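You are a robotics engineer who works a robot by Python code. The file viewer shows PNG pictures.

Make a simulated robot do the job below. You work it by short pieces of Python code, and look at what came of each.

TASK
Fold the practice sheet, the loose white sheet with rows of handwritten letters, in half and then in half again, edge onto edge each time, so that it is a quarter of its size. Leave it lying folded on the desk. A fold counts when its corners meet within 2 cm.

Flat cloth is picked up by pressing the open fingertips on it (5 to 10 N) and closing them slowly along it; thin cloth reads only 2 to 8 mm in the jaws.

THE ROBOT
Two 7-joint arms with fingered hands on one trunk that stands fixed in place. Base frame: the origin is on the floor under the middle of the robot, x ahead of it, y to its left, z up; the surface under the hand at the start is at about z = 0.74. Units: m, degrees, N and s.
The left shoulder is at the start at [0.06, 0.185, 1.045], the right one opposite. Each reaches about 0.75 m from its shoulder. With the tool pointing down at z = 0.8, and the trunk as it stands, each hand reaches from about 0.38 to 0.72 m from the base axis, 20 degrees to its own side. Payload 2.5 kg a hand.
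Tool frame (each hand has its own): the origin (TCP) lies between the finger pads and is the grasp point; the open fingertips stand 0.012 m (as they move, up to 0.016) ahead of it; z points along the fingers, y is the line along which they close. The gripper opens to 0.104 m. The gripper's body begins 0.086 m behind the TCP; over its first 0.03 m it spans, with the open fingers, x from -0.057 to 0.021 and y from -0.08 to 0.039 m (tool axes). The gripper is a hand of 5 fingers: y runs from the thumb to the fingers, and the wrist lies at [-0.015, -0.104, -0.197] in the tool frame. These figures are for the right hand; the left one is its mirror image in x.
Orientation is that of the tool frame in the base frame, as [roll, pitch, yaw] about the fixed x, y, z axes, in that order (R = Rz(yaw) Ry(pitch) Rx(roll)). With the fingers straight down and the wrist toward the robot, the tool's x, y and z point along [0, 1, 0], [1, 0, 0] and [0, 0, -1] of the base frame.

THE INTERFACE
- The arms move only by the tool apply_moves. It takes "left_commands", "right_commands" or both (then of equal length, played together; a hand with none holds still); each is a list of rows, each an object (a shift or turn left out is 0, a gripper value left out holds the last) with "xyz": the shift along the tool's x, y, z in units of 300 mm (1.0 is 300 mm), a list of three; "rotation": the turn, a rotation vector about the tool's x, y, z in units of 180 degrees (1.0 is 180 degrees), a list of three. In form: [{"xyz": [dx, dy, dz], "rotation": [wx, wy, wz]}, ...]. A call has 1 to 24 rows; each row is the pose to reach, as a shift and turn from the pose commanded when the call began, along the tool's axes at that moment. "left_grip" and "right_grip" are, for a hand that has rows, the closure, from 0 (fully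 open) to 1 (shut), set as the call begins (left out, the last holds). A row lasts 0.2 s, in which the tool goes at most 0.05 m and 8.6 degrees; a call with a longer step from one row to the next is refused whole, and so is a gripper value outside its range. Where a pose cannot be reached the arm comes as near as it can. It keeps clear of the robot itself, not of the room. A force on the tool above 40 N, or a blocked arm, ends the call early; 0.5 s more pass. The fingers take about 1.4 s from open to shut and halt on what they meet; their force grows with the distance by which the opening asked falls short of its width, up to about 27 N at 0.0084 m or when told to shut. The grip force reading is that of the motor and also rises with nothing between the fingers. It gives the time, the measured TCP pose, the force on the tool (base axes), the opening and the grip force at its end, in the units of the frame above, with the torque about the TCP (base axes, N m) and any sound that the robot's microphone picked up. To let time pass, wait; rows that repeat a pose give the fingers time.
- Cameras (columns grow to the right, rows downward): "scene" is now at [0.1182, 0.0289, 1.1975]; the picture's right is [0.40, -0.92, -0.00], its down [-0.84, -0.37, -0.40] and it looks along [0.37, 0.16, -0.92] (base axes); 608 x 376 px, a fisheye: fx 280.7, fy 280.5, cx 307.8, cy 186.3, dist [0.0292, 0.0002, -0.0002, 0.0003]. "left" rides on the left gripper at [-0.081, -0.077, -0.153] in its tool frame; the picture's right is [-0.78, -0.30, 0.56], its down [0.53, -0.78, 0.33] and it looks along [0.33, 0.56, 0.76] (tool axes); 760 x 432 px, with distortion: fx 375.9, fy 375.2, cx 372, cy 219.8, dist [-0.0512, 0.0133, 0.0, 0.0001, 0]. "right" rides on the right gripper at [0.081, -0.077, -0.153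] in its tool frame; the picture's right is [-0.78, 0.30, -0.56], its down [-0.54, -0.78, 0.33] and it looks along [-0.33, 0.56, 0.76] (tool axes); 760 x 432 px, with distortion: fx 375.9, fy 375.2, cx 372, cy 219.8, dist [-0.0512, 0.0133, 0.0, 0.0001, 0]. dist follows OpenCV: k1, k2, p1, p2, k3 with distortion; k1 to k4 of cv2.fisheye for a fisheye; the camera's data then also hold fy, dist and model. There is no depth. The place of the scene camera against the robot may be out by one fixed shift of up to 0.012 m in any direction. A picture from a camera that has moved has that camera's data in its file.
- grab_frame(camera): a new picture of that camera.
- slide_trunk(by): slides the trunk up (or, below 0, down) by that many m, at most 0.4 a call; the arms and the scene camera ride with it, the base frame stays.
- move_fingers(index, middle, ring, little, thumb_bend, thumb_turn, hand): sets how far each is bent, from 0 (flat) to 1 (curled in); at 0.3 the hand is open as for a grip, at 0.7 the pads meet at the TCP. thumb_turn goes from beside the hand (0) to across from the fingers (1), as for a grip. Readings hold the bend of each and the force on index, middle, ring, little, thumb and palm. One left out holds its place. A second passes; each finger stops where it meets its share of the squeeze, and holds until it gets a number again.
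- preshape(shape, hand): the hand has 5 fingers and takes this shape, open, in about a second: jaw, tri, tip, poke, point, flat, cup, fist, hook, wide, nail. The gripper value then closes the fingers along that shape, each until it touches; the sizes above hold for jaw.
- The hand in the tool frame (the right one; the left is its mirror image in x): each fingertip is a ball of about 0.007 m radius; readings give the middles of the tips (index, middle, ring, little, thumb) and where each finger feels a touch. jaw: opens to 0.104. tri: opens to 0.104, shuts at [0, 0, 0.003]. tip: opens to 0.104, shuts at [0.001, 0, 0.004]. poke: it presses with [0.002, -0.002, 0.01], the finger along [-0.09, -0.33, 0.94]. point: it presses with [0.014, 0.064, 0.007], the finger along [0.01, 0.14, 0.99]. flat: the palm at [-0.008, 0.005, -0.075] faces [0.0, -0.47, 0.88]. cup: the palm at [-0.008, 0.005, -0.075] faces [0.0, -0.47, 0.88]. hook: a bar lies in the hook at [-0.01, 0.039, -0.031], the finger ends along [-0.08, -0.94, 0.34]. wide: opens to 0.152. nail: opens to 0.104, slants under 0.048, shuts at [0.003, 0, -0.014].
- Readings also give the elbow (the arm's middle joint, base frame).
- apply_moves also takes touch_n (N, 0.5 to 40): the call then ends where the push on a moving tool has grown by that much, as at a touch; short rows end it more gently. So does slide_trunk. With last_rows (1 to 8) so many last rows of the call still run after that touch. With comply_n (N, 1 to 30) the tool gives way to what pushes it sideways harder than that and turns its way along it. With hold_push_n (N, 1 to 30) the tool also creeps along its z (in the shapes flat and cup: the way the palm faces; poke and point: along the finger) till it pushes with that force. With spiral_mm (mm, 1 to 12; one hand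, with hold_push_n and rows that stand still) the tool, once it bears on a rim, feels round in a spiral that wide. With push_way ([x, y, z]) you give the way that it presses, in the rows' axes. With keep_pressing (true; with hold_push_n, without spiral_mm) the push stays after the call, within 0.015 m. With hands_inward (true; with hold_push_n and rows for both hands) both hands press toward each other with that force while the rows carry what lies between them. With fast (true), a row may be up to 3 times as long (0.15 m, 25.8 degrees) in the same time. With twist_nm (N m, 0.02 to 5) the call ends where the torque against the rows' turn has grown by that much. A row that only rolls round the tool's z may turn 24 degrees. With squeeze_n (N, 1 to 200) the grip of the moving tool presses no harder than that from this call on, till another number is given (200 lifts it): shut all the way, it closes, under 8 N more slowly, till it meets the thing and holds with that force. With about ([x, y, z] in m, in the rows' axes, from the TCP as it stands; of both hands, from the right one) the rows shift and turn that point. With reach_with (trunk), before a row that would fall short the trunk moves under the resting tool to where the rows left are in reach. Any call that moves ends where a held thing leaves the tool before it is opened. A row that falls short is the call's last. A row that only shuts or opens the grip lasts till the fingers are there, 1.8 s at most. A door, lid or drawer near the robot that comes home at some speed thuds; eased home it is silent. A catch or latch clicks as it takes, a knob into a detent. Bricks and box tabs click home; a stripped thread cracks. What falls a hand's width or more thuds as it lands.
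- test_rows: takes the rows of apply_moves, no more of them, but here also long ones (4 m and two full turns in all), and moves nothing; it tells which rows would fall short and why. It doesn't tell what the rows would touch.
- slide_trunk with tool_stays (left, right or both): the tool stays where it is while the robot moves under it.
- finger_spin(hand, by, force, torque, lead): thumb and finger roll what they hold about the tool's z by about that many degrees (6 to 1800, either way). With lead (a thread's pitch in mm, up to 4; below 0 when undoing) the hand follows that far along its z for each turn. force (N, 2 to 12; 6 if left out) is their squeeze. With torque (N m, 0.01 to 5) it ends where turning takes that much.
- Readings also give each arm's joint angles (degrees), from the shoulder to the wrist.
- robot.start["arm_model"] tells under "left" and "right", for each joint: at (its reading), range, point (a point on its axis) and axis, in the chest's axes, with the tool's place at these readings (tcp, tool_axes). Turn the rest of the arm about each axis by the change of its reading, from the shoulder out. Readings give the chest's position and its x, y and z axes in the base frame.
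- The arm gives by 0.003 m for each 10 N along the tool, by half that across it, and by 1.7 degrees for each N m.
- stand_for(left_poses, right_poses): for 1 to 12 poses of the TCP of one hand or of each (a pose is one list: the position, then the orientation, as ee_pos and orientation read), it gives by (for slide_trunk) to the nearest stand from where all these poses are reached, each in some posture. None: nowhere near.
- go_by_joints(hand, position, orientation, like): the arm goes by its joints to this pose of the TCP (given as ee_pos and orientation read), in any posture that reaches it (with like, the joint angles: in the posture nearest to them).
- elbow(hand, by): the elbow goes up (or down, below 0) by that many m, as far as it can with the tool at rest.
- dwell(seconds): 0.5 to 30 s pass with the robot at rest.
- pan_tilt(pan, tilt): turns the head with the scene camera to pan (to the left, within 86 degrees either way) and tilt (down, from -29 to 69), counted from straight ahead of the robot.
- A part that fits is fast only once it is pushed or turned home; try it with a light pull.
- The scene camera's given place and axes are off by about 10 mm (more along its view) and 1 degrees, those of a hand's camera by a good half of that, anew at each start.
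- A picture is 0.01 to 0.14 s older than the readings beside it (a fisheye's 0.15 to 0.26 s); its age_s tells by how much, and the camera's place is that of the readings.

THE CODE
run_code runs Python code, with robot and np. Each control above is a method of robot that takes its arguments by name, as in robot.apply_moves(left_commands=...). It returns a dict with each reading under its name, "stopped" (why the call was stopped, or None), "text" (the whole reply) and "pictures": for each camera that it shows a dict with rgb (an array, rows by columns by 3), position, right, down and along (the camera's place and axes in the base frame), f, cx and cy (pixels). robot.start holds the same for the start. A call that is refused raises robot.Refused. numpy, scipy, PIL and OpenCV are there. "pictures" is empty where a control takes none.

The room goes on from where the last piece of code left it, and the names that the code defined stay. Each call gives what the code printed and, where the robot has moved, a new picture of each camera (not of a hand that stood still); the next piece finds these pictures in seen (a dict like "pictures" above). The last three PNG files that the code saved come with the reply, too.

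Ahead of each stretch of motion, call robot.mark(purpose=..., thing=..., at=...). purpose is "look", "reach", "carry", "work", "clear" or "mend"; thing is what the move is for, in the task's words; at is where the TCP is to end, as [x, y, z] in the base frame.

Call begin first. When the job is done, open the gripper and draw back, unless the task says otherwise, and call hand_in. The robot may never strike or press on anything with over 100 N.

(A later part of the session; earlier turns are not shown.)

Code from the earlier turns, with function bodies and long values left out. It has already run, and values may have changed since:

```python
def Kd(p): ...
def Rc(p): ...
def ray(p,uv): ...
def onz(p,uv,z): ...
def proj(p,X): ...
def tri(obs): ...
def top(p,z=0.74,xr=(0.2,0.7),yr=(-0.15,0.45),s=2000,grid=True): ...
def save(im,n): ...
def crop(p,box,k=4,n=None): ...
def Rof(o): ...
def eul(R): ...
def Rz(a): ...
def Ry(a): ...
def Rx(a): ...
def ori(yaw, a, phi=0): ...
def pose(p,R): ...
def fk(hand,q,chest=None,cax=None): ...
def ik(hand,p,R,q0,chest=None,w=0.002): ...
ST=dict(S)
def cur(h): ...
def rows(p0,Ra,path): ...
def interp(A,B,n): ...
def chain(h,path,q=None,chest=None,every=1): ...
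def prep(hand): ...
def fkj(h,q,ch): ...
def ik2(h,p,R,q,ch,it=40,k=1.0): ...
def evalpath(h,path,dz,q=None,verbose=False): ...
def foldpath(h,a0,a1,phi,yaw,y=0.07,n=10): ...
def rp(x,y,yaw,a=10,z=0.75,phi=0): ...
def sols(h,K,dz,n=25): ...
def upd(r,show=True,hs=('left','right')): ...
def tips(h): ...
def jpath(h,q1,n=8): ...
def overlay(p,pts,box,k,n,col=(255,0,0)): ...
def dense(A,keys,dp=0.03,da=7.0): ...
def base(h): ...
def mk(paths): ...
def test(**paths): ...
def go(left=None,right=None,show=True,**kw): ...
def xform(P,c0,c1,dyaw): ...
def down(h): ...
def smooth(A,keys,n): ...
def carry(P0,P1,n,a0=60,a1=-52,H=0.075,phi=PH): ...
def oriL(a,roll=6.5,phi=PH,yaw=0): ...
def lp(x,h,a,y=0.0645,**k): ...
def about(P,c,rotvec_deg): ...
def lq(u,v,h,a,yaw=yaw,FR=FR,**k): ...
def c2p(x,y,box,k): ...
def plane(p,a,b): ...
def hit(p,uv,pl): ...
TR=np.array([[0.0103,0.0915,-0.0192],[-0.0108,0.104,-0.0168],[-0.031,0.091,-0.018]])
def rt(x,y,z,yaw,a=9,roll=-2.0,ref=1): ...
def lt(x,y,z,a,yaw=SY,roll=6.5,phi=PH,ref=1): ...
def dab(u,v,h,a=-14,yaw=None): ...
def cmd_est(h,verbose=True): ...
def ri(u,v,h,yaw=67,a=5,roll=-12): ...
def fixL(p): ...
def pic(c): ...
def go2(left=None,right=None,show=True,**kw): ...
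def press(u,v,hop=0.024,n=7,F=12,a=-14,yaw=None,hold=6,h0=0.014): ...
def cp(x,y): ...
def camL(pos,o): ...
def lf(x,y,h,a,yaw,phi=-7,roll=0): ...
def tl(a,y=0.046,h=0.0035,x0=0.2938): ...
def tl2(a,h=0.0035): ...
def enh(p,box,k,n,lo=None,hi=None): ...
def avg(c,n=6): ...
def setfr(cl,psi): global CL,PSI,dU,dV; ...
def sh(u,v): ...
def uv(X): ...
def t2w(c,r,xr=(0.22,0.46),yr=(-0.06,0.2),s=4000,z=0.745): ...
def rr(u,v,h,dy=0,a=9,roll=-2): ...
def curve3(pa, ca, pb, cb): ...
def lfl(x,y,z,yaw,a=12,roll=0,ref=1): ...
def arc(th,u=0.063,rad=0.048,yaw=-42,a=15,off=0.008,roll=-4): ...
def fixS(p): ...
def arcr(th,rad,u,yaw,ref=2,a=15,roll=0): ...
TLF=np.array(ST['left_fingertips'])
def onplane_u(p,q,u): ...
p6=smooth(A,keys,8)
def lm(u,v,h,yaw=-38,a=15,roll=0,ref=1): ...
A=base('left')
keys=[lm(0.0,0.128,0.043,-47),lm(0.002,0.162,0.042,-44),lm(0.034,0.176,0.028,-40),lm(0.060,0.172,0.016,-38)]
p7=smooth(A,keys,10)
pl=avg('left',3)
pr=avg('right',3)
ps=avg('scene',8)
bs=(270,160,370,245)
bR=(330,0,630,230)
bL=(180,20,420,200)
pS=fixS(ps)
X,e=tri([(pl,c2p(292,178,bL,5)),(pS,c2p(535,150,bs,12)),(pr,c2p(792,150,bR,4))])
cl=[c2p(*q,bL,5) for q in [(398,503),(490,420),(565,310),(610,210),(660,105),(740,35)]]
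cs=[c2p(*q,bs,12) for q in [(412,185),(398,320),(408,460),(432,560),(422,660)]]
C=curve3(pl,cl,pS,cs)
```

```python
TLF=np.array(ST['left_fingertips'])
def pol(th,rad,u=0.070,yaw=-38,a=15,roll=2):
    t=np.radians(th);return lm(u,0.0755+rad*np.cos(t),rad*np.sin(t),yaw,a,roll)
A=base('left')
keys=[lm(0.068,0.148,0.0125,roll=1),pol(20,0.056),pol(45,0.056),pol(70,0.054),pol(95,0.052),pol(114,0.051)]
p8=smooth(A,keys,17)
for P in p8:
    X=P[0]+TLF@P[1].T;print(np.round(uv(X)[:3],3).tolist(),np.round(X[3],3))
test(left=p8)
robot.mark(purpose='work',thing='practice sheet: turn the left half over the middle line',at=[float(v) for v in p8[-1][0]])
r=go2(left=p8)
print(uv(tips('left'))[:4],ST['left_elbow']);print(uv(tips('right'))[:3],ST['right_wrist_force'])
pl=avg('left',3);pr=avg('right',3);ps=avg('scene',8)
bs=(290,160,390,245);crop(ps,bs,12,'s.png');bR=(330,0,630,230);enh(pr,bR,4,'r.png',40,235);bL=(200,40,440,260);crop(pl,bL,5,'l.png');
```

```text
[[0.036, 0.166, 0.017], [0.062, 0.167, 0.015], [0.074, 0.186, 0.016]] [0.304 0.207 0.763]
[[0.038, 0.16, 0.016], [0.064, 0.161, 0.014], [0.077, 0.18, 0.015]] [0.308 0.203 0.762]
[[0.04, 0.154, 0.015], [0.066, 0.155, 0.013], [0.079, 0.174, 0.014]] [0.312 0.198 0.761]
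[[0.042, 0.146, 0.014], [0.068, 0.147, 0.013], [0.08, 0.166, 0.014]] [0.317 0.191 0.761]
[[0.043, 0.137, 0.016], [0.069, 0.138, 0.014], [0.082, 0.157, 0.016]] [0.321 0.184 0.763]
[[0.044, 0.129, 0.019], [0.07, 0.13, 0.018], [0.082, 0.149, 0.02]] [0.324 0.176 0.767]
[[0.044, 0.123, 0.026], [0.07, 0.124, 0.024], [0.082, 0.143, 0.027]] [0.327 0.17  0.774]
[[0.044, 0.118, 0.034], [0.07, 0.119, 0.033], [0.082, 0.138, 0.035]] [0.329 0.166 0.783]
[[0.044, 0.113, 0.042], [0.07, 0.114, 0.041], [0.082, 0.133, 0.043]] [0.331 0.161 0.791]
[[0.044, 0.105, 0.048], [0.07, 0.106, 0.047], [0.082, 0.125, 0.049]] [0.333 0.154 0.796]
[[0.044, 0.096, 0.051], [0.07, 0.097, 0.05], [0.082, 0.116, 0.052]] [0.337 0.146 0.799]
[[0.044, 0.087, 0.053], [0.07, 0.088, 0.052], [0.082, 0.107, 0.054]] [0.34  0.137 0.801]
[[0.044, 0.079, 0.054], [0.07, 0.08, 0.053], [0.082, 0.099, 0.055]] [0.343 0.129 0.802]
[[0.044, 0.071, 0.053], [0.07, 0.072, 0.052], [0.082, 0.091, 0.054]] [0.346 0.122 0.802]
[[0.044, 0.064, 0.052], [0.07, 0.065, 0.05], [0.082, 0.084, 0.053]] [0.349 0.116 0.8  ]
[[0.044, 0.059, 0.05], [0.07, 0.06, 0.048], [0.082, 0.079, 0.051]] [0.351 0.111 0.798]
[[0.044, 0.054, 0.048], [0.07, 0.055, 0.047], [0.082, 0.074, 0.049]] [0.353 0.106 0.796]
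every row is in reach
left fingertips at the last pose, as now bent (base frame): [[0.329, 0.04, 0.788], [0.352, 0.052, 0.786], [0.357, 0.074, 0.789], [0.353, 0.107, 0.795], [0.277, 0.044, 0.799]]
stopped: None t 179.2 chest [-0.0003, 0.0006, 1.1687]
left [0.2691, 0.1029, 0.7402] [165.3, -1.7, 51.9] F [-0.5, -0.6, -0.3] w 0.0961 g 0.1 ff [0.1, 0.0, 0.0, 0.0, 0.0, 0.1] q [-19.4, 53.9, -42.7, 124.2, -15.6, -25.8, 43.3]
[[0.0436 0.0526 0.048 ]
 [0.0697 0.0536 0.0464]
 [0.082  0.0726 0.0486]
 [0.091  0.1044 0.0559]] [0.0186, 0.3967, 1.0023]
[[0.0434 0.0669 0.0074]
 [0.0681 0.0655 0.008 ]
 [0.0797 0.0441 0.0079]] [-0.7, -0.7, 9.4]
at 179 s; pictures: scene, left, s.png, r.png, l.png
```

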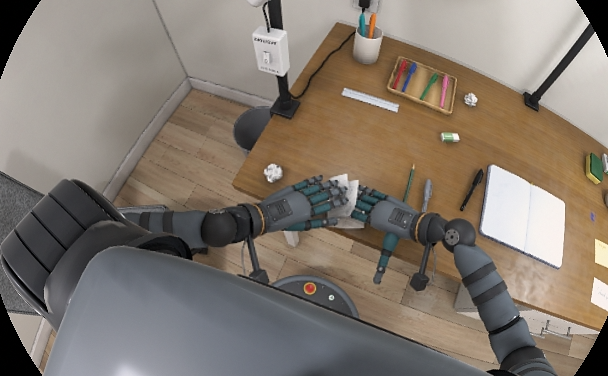

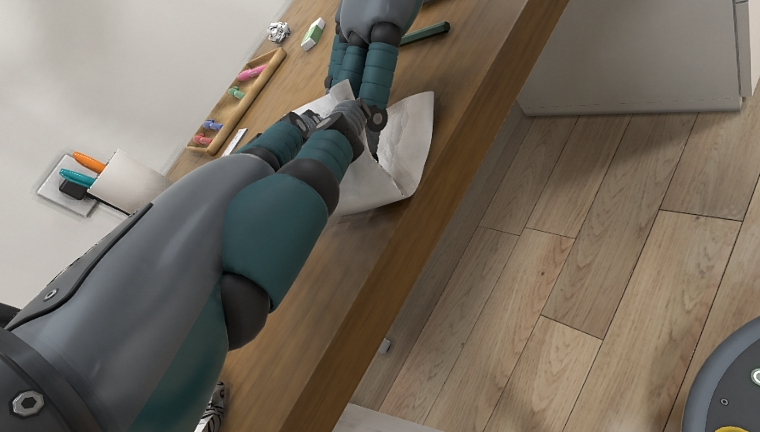

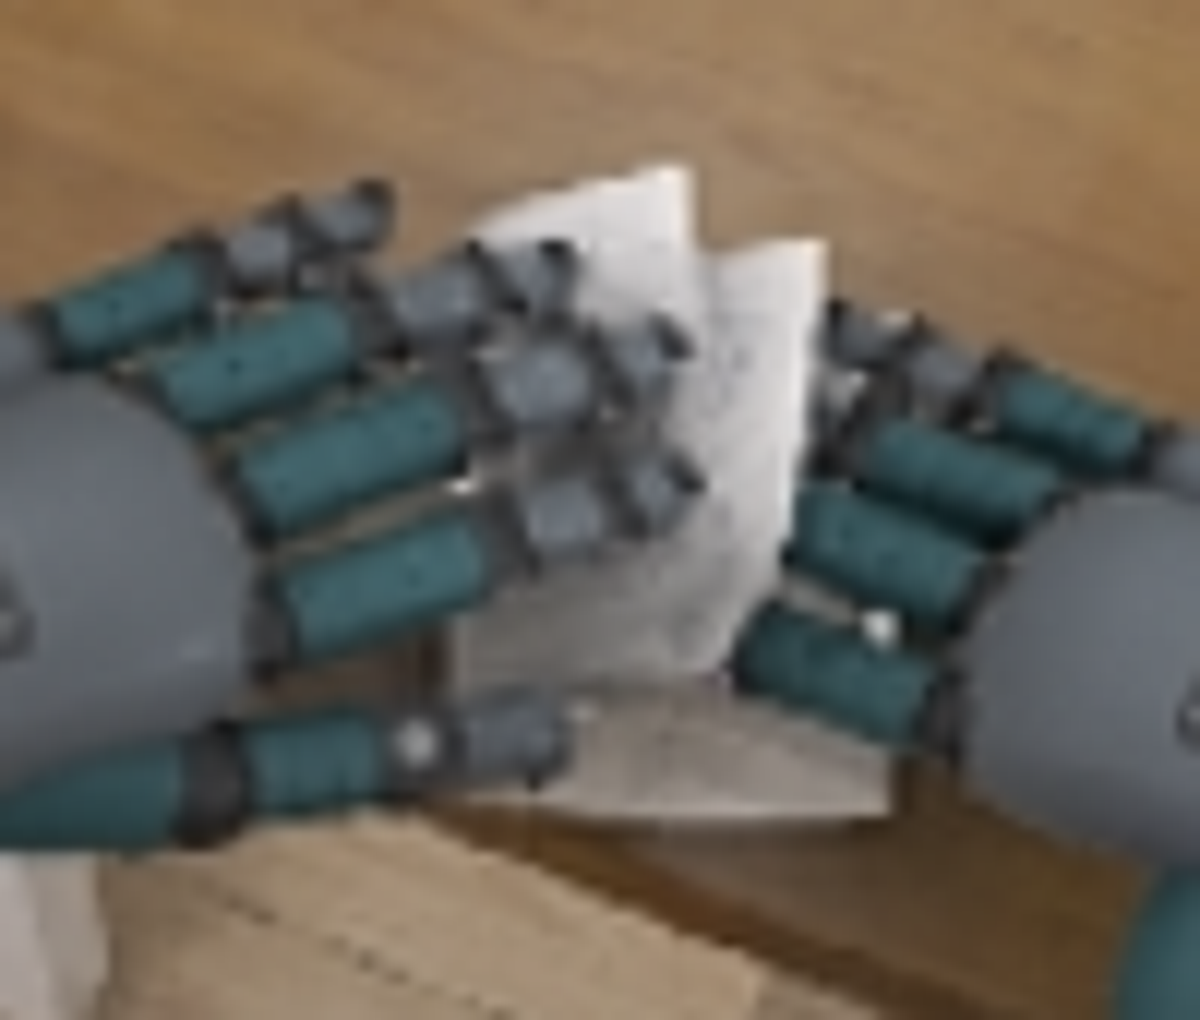

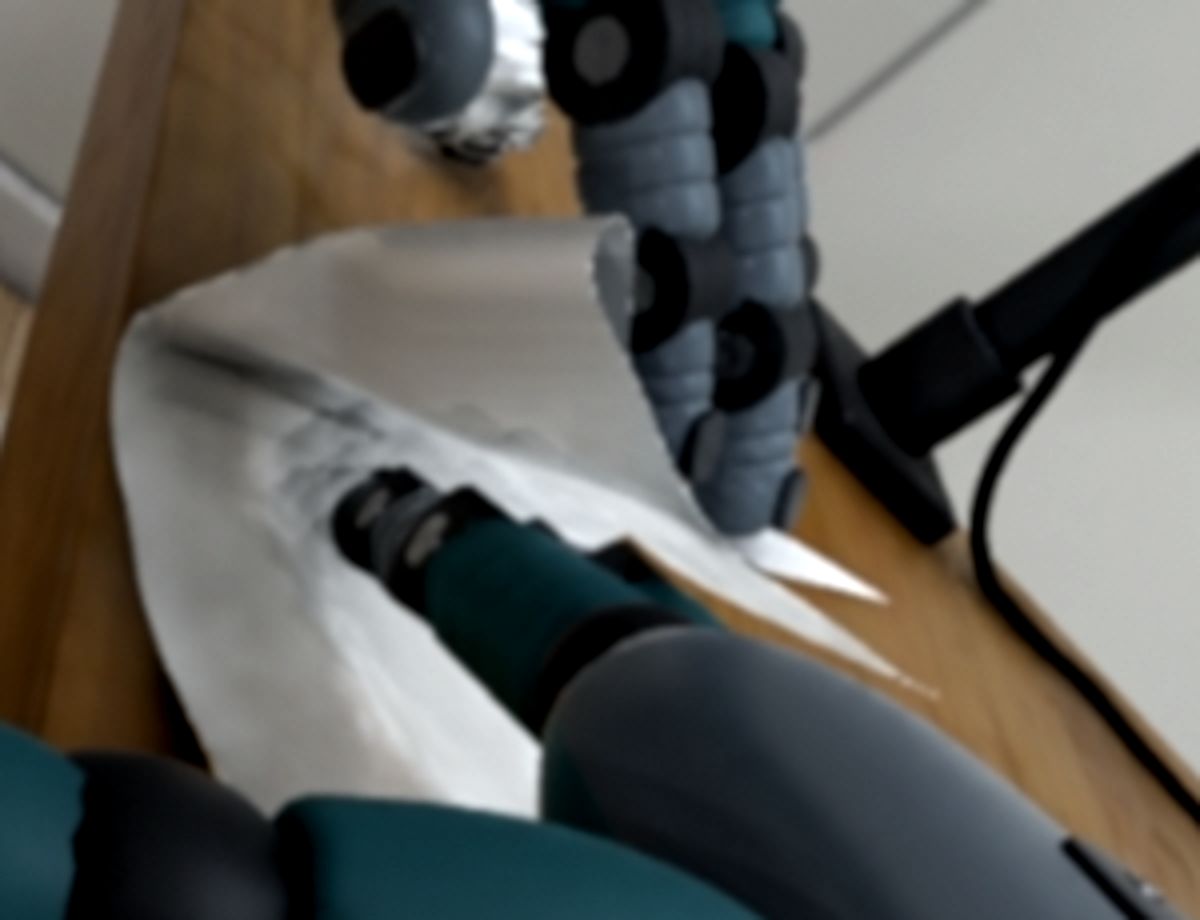

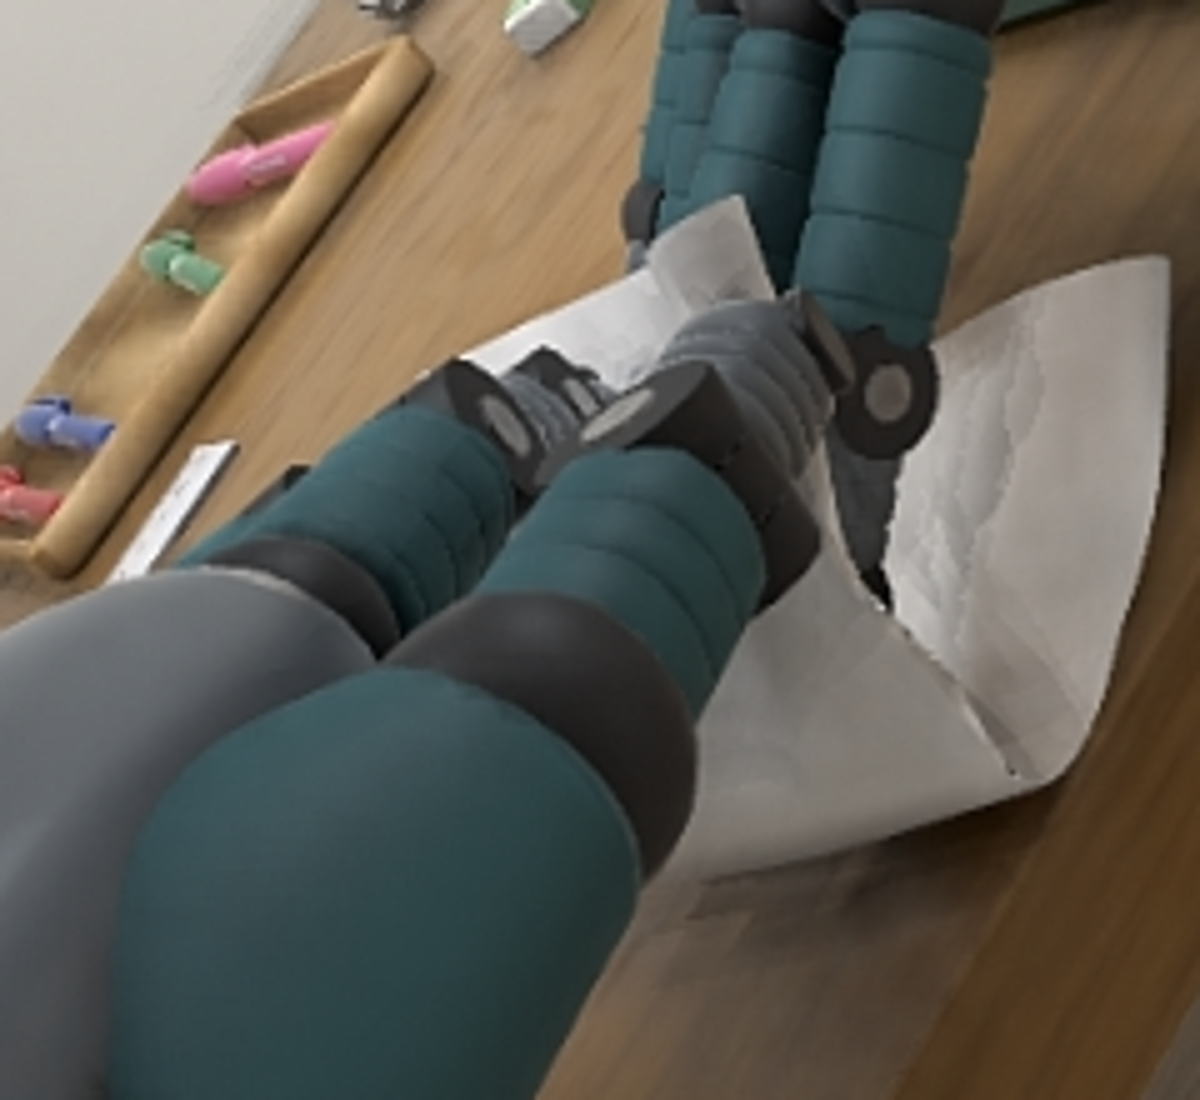

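```python
pS=fixS(ps)
for nm,a,b,c in [('CL',(612,216),(725,675),(741,196)),('LL',(890,603),(690,165),None),('UL',(940,697),(828,240),None)]:
    obs=[(pr,c2p(*a,bR,4)),(pS,c2p(*b,bs,12))]
    if c: obs.append((pl,c2p(*c,bL,5)))
    X,e=tri(obs);print(nm,uv(X),e)
print('outer far (scene)',np.round(uv([onplane_u(pS,c2p(*q,bs,12),0.107) for q in [(470,235),(550,195),(690,165)]])[:,1:],3).tolist())
print('outer base (left)',np.round(uv(onz(pl,[c2p(*q,bL,5) for q in [(1060,778),(900,835),(700,885)]],0.745)),3).tolist())
ps=avg('scene',16);enh(ps,(315,165,370,230),18,'s.png',120,240)
overlay(pS,tips('left')[:3],(315,165,370,230),18,'s2.png')
```

```text
CL [[0.0052 0.0473 0.0636]] [array([-1.3,  3.7]), array([-0.8,  0.1]), array([-1.4, -3.2])]
LL [[0.1082 0.045  0.0432]] [array([-2.3, -1.5]), array([ 0.6, -0.4])]
UL [[0.0918 0.0213 0.0481]] [array([-2.7, -1.9]), array([ 0.7, -0.4])]
outer far (scene) [[0.084, 0.011], [0.07, 0.029], [0.046, 0.043]]
outer base (left) [[-0.0, 0.081, 0.005], [0.021, 0.084, 0.005], [0.055, 0.084, 0.005]]
at 179 s; pictures: s.png, s2.png
```

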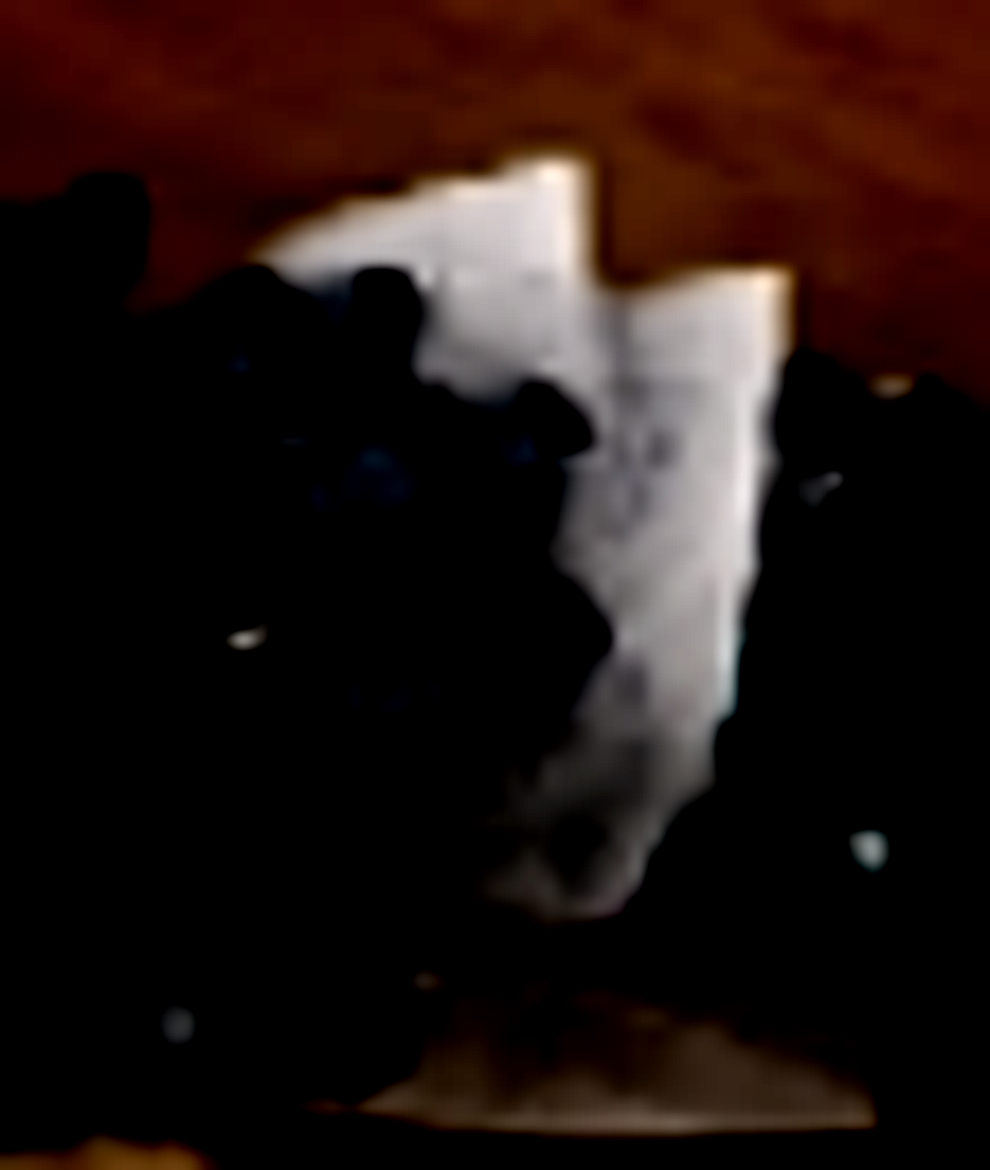

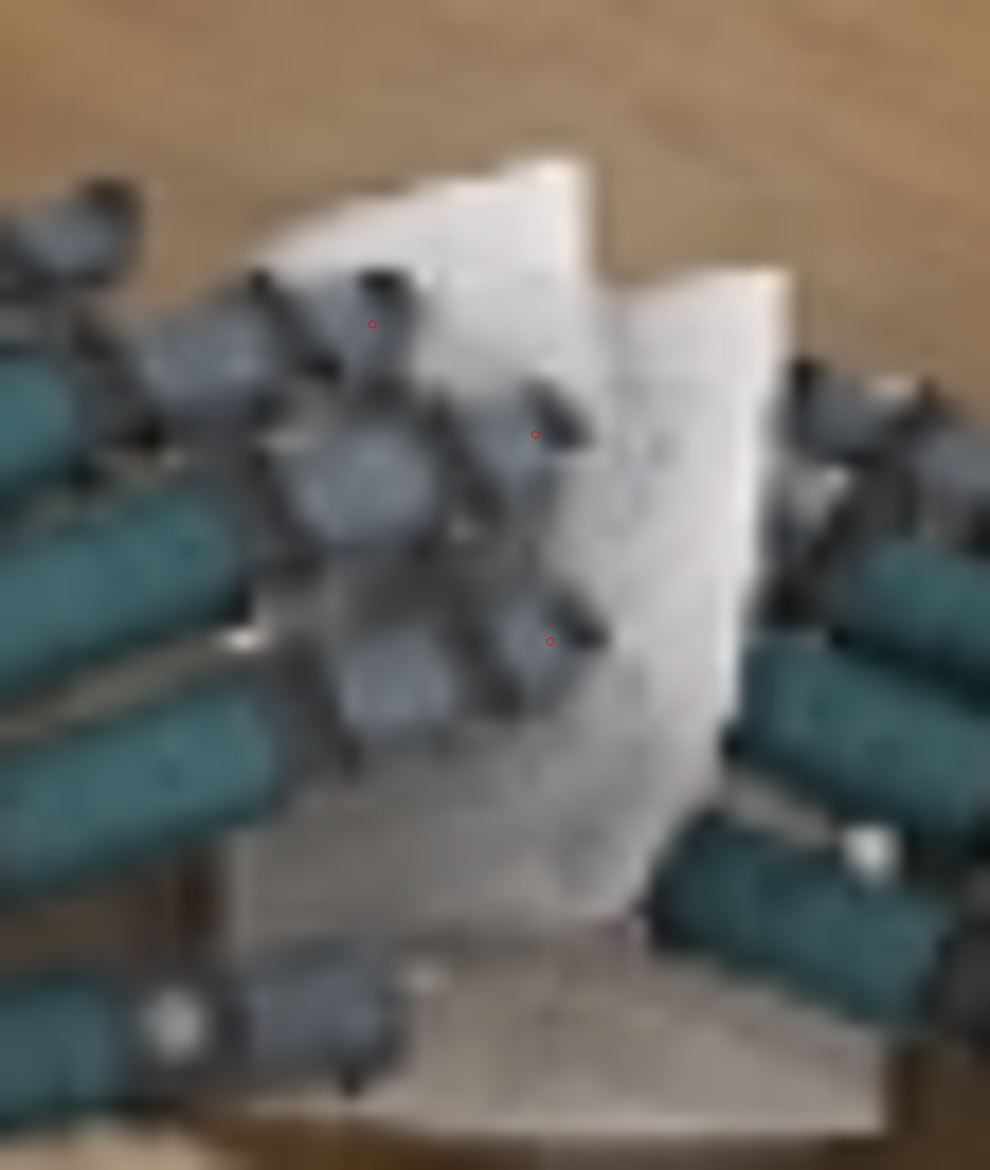

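```python
cmd_est('right')
TRs=TR.copy()
B=base('right');print(uv(B[0]+np.array(ST['right_fingertips'])@B[1].T)[:3],uv(B[0]+TR@B[1].T))
R_=[rr(0.067,0.0635,0.006,a=9),rr(0.067,0.063,0.011,a=10),rr(0.067,0.059,0.015,a=12),rr(0.067,0.049,0.016,a=13),rr(0.067,0.033,0.017,a=13),rr(0.067,0.012,0.019,a=12),rr(0.067,-0.010,0.023,a=11),rr(0.067,-0.028,0.028,a=10),rr(0.067,-0.038,0.031,a=9)]
L0=base('left')
L1=lm(0.070,0.042,0.039,roll=2,a=16)
L_=[L0]*4+smooth(L0,[L1],5)
test(left=L_,right=R_)
robot.mark(purpose='clear',thing='practice sheet: right fingers out of the fold',at=[float(v) for v in R_[-1][0]])
r=go2(left=L_,right=R_)
print(uv(tips('left'))[:4]);print(uv(tips('right'))[:3])
pl=avg('left',3);pr=avg('right',3);ps=avg('scene',8)
bs=(290,160,390,245);crop(ps,bs,12,'s.png');bR=(330,0,630,230);enh(pr,bR,4,'r.png',40,235);bL=(200,40,480,260);crop(pl,bL,4,'l.png');
```

```text
cmd offset right [-0.0009 -0.0007 -0.0088]
[[ 0.0423  0.0666 -0.0014]
 [ 0.067   0.0652 -0.0007]
 [ 0.0786  0.0438 -0.0009]] [[ 0.0411  0.0622 -0.0059]
 [ 0.0657  0.0623 -0.0057]
 [ 0.0764  0.0407 -0.0059]]
every row is in reach
left fingertips at the last pose, as now bent (base frame): [[0.334, 0.028, 0.78], [0.357, 0.04, 0.779], [0.362, 0.062, 0.781], [0.358, 0.095, 0.787], [0.282, 0.032, 0.79]]
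right fingertips at the last pose, as now bent (base frame): [[0.36, -0.04, 0.778], [0.385, -0.032, 0.778], [0.404, -0.046, 0.778], [0.422, -0.072, 0.789], [0.241, -0.169, 0.82]]
stopped: stopped in row 4 (right hand): the held thing left the tool; the commanded pose is now the measured one t 180.3 chest [0.0024, 0.0007, 1.1676]
left [0.2693, 0.1033, 0.7403] [165.2, -1.7, 52.0] F [-0.3, 0.7, 0.5] w 0.0961 g 0.0 ff [0.0, 0.0, 0.0, 0.0, 0.0, 0.1] q [-19.6, 53.9, -42.6, 124.3, -15.8, -25.8, 43.4]
right [0.3222, -0.0399, 0.7192] [170.4, 2.4, 171.2] F [0.4, -0.3, 0.4] w 0.165 g 0.0 ff [0.1, 0.0, 0.0, 0.0, 0.0, 0.1] q [11.4, 37.6, -46.6, 100.2, -109.8, 46.4, 123.6]
stopped: None t 182.2 chest [0.0017, -0.0002, 1.1687]
left [0.2748, 0.0907, 0.73] [164.0, -2.1, 52.0] F [0.3, -0.6, -0.2] w 0.0961 g 0.0 ff [0.0, 0.0, 0.0, 0.1, 0.1, 0.1] q [-18.7, 49.8, -43.4, 120.9, -17.7, -24.4, 42.3]
right [0.3604, -0.1336, 0.7384] [170.8, 1.9, 171.4] F [-0.2, 0.1, -0.1] w 0.165 g 0.0 ff [0.0, 0.0, 0.0, 0.0, 0.0, 0.0] q [14.8, 46.8, -39.4, 92.9, -89.5, 53.4, 107.2]
[[0.0435 0.04   0.0397]
 [0.0697 0.041  0.0385]
 [0.0819 0.06   0.0406]
 [0.0907 0.0919 0.0475]]
[[ 0.0419 -0.0371  0.0313]
 [ 0.0683 -0.038   0.0317]
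 [ 0.0808 -0.0574  0.0362]]
at 182 s; pictures: scene, right, left, s.png, r.png, l.png
```

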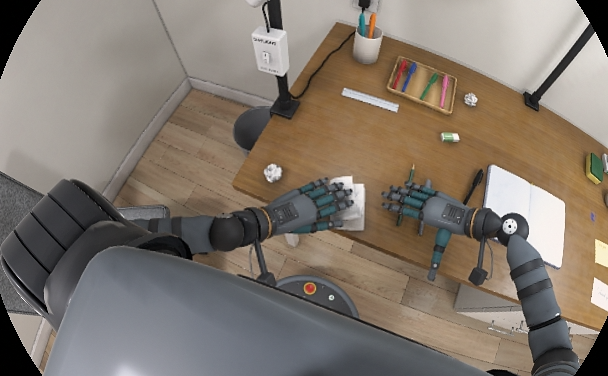

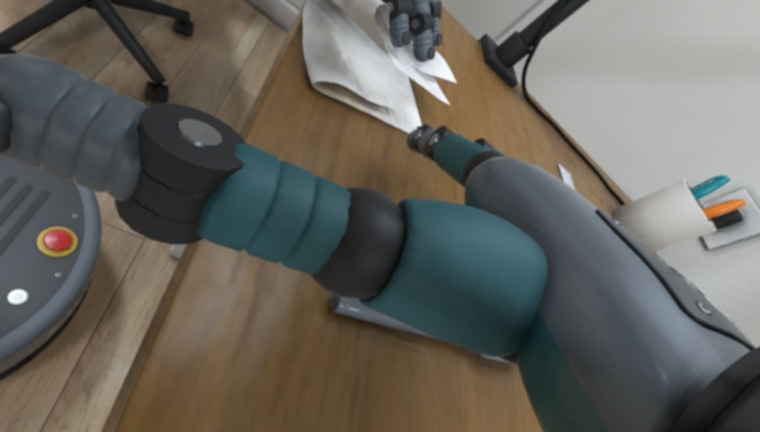

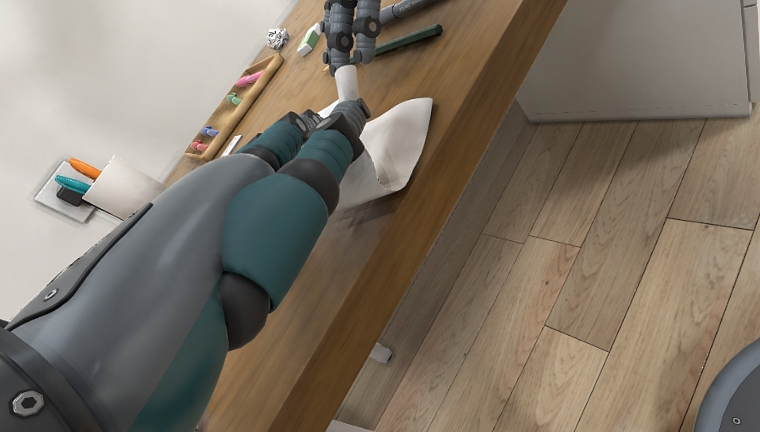

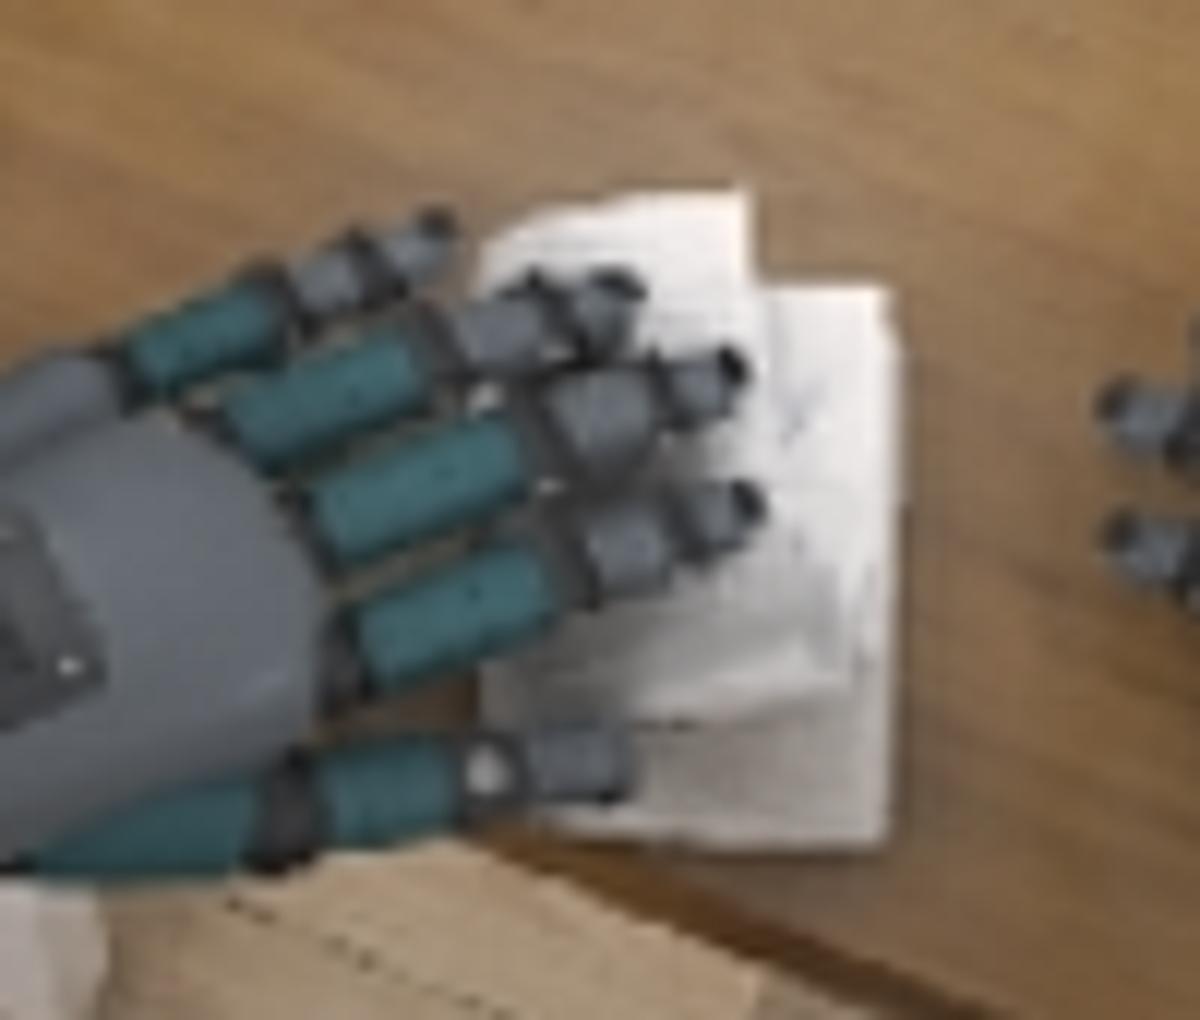

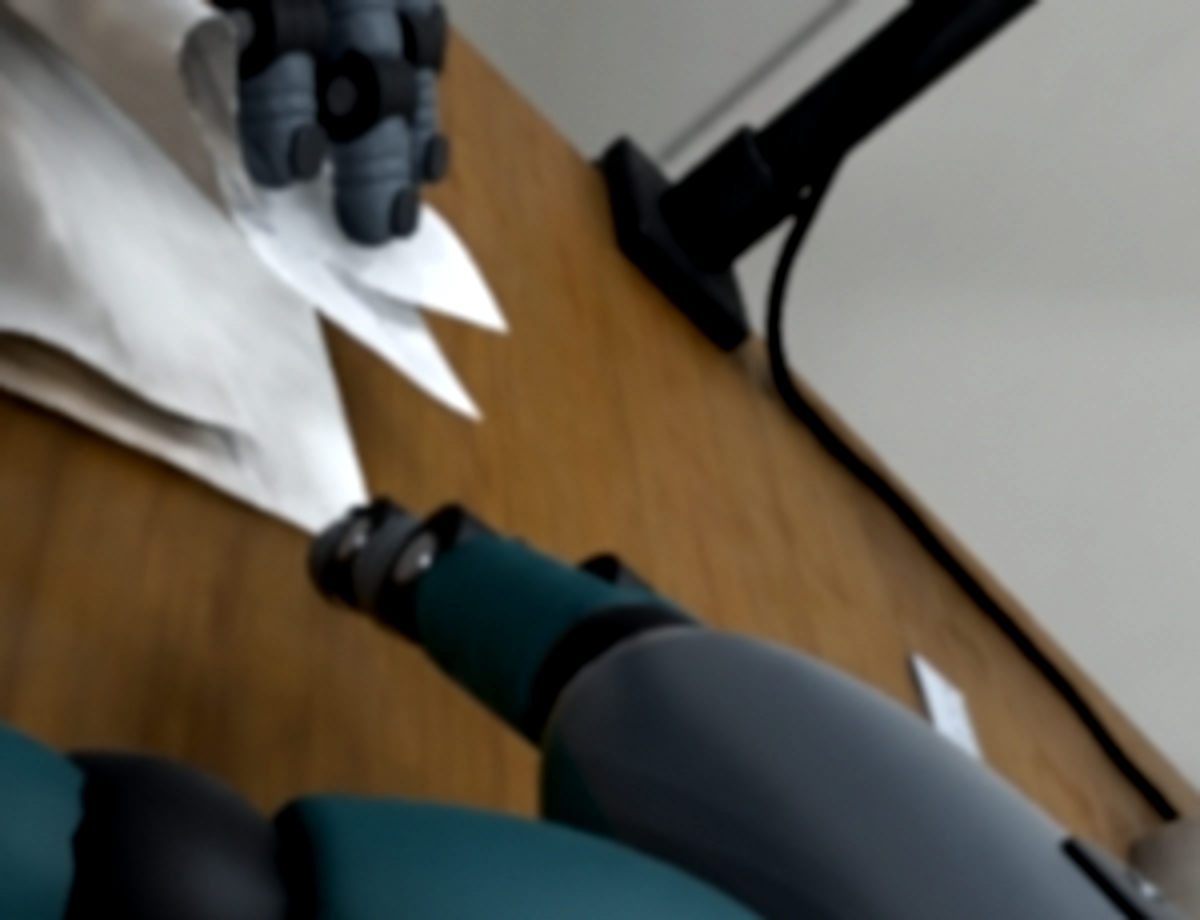

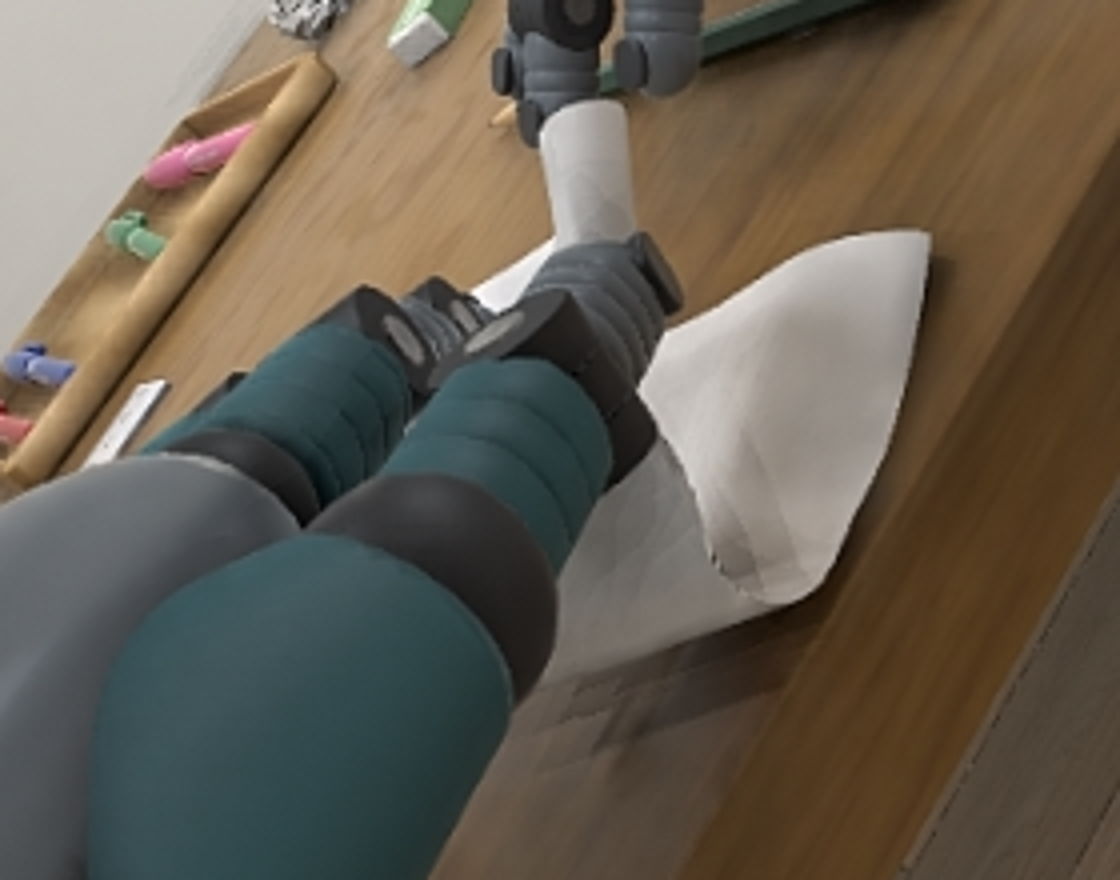

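```python
ps=avg('scene',16);pS=fixS(ps);pr=avg('right',6)
bR=(290,0,480,150);enh(pr,bR,7,'r.png',60,250)
bs=(320,168,375,238);enh(ps,bs,16,'s.png',100,250)
```

```text
at 182 s; pictures: r.png, s.png
```

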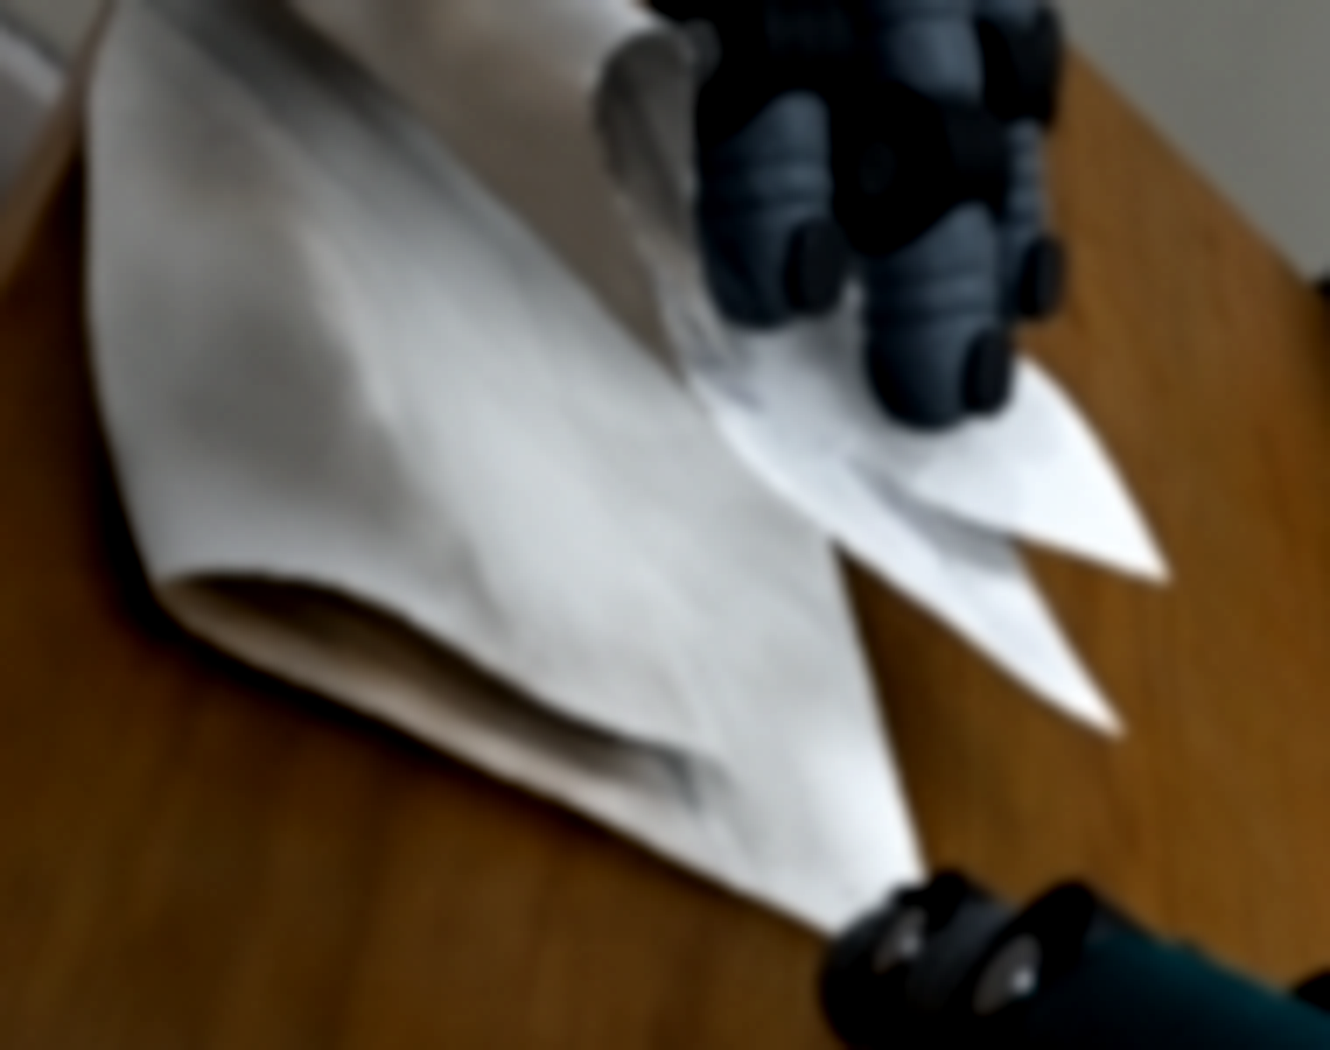

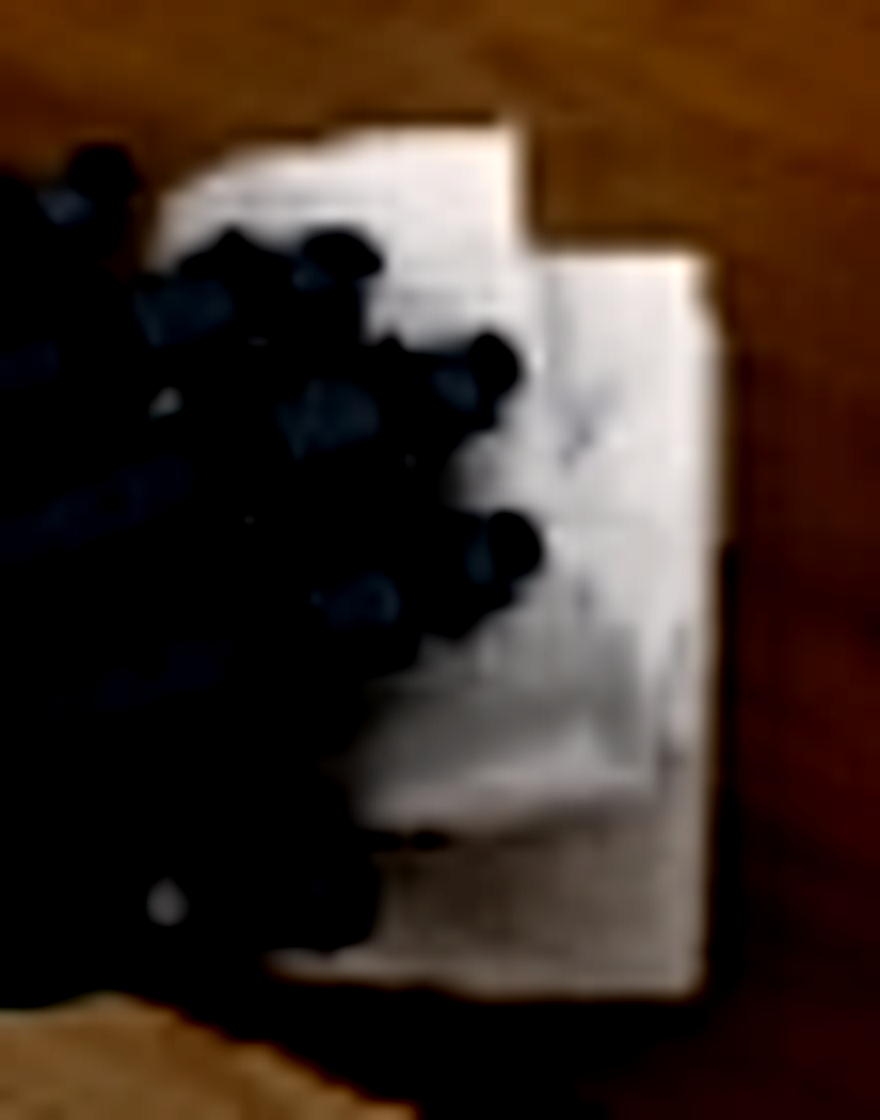

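```python
for nm,a,b,c in [('CR',(152,585),(706,992),(931,233)),('CL',(640,35),(650,785),(600,100)),('LL',(1172,582),(522,118),None),('UL',(1127,738),(712,252),None)]:
    obs=[(pr,c2p(*a,bR,7)),(pS,c2p(*b,bs,16))]
    if c: obs.append((pl,c2p(*c,bL,4)))
    X,e=tri(obs);print(nm,uv(X),e)
print('lower right edge',np.round(uv(onz(pr,[c2p(*q,bR,7) for q in [(250,668),(500,778),(700,868),(830,935)]],0.7405)),3).tolist())
print('scene right edge',np.round(uv(onz(pS,[c2p(*q,bs,16) for q in [(706,990),(715,760),(724,520),(724,340)]],0.7405)),3).tolist())
print('far edge',np.round(uv(onz(pr,[c2p(*q,bR,7) for q in [(835,545),(870,690),(925,875)]],0.7405)),3).tolist())
print('upper right edge',np.round(uv(onz(pr,[c2p(*q,bR,7) for q in [(600,732),(700,755),(730,790)]],0.745)),3).tolist())
```

```text
CR [[-0.0061  0.0064  0.0035]] [array([ 5.1, -2. ]), array([0.5, 0.3]), array([4.3, 2.5])]
CL [[0.0078 0.0241 0.0549]] [array([ 1.4, -0.4]), array([-0.2, -0.2]), array([ 2.2, -0.3])]
LL [[0.1094 0.0333 0.0318]] [array([0.3, 0.1]), array([-0. ,  0.1])]
UL [[0.0921 0.0068 0.0283]] [array([-0.3, -0.1]), array([ 0.1, -0.1])]
lower right edge [[0.001, 0.001, 0.001], [0.029, -0.001, 0.001], [0.054, -0.003, 0.001], [0.071, -0.005, 0.001]]
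scene right edge [[-0.004, 0.007, 0.001], [0.028, 0.004, 0.001], [0.063, 0.002, 0.001], [0.091, 0.0, 0.001]]
far edge [[0.096, 0.061, 0.001], [0.093, 0.037, 0.001], [0.092, 0.01, 0.001]]
upper right edge [[0.039, 0.005, 0.005], [0.053, 0.008, 0.005], [0.056, 0.005, 0.005]]
at 182 s; pictures: none, as the robot has not moved
```

```python
A=base('left')
L2=lm(0.061,0.019,0.023,roll=2,a=13)
robot.mark(purpose='work',thing='practice sheet: lay the left edge onto the right edge',at=[float(v) for v in L2[0]])
r=go2(left=smooth(A,[lm(0.065,0.029,0.032,roll=2,a=14.5),L2],6))
print(uv(tips('left')))
pl=avg('left',3);ps=avg('scene',16);pS=fixS(ps);pr=avg('right',6)
enh(pr,bR,7,'r.png',60,250);enh(ps,bs,16,'s.png',100,250);crop(pl,bL,4,'l.png');
```

```text
stopped: None t 183.8 chest [0.0017, -0.0004, 1.1687]
left [0.2739, 0.0683, 0.7189] [166.7, -2.1, 52.0] F [-0.5, -0.1, 0.2] w 0.0961 g 0.0 ff [0.1, 0.0, 0.0, 0.0, 0.0, 0.0] q [-14.0, 44.9, -48.6, 119.5, -15.3, -30.9, 38.4]
[[ 0.0356  0.0176  0.0245]
 [ 0.0617  0.0187  0.0228]
 [ 0.074   0.0377  0.0254]
 [ 0.0829  0.0694  0.0334]
 [-0.0116  0.0396  0.0357]]
at 184 s; pictures: scene, left, r.png, s.png, l.png
```

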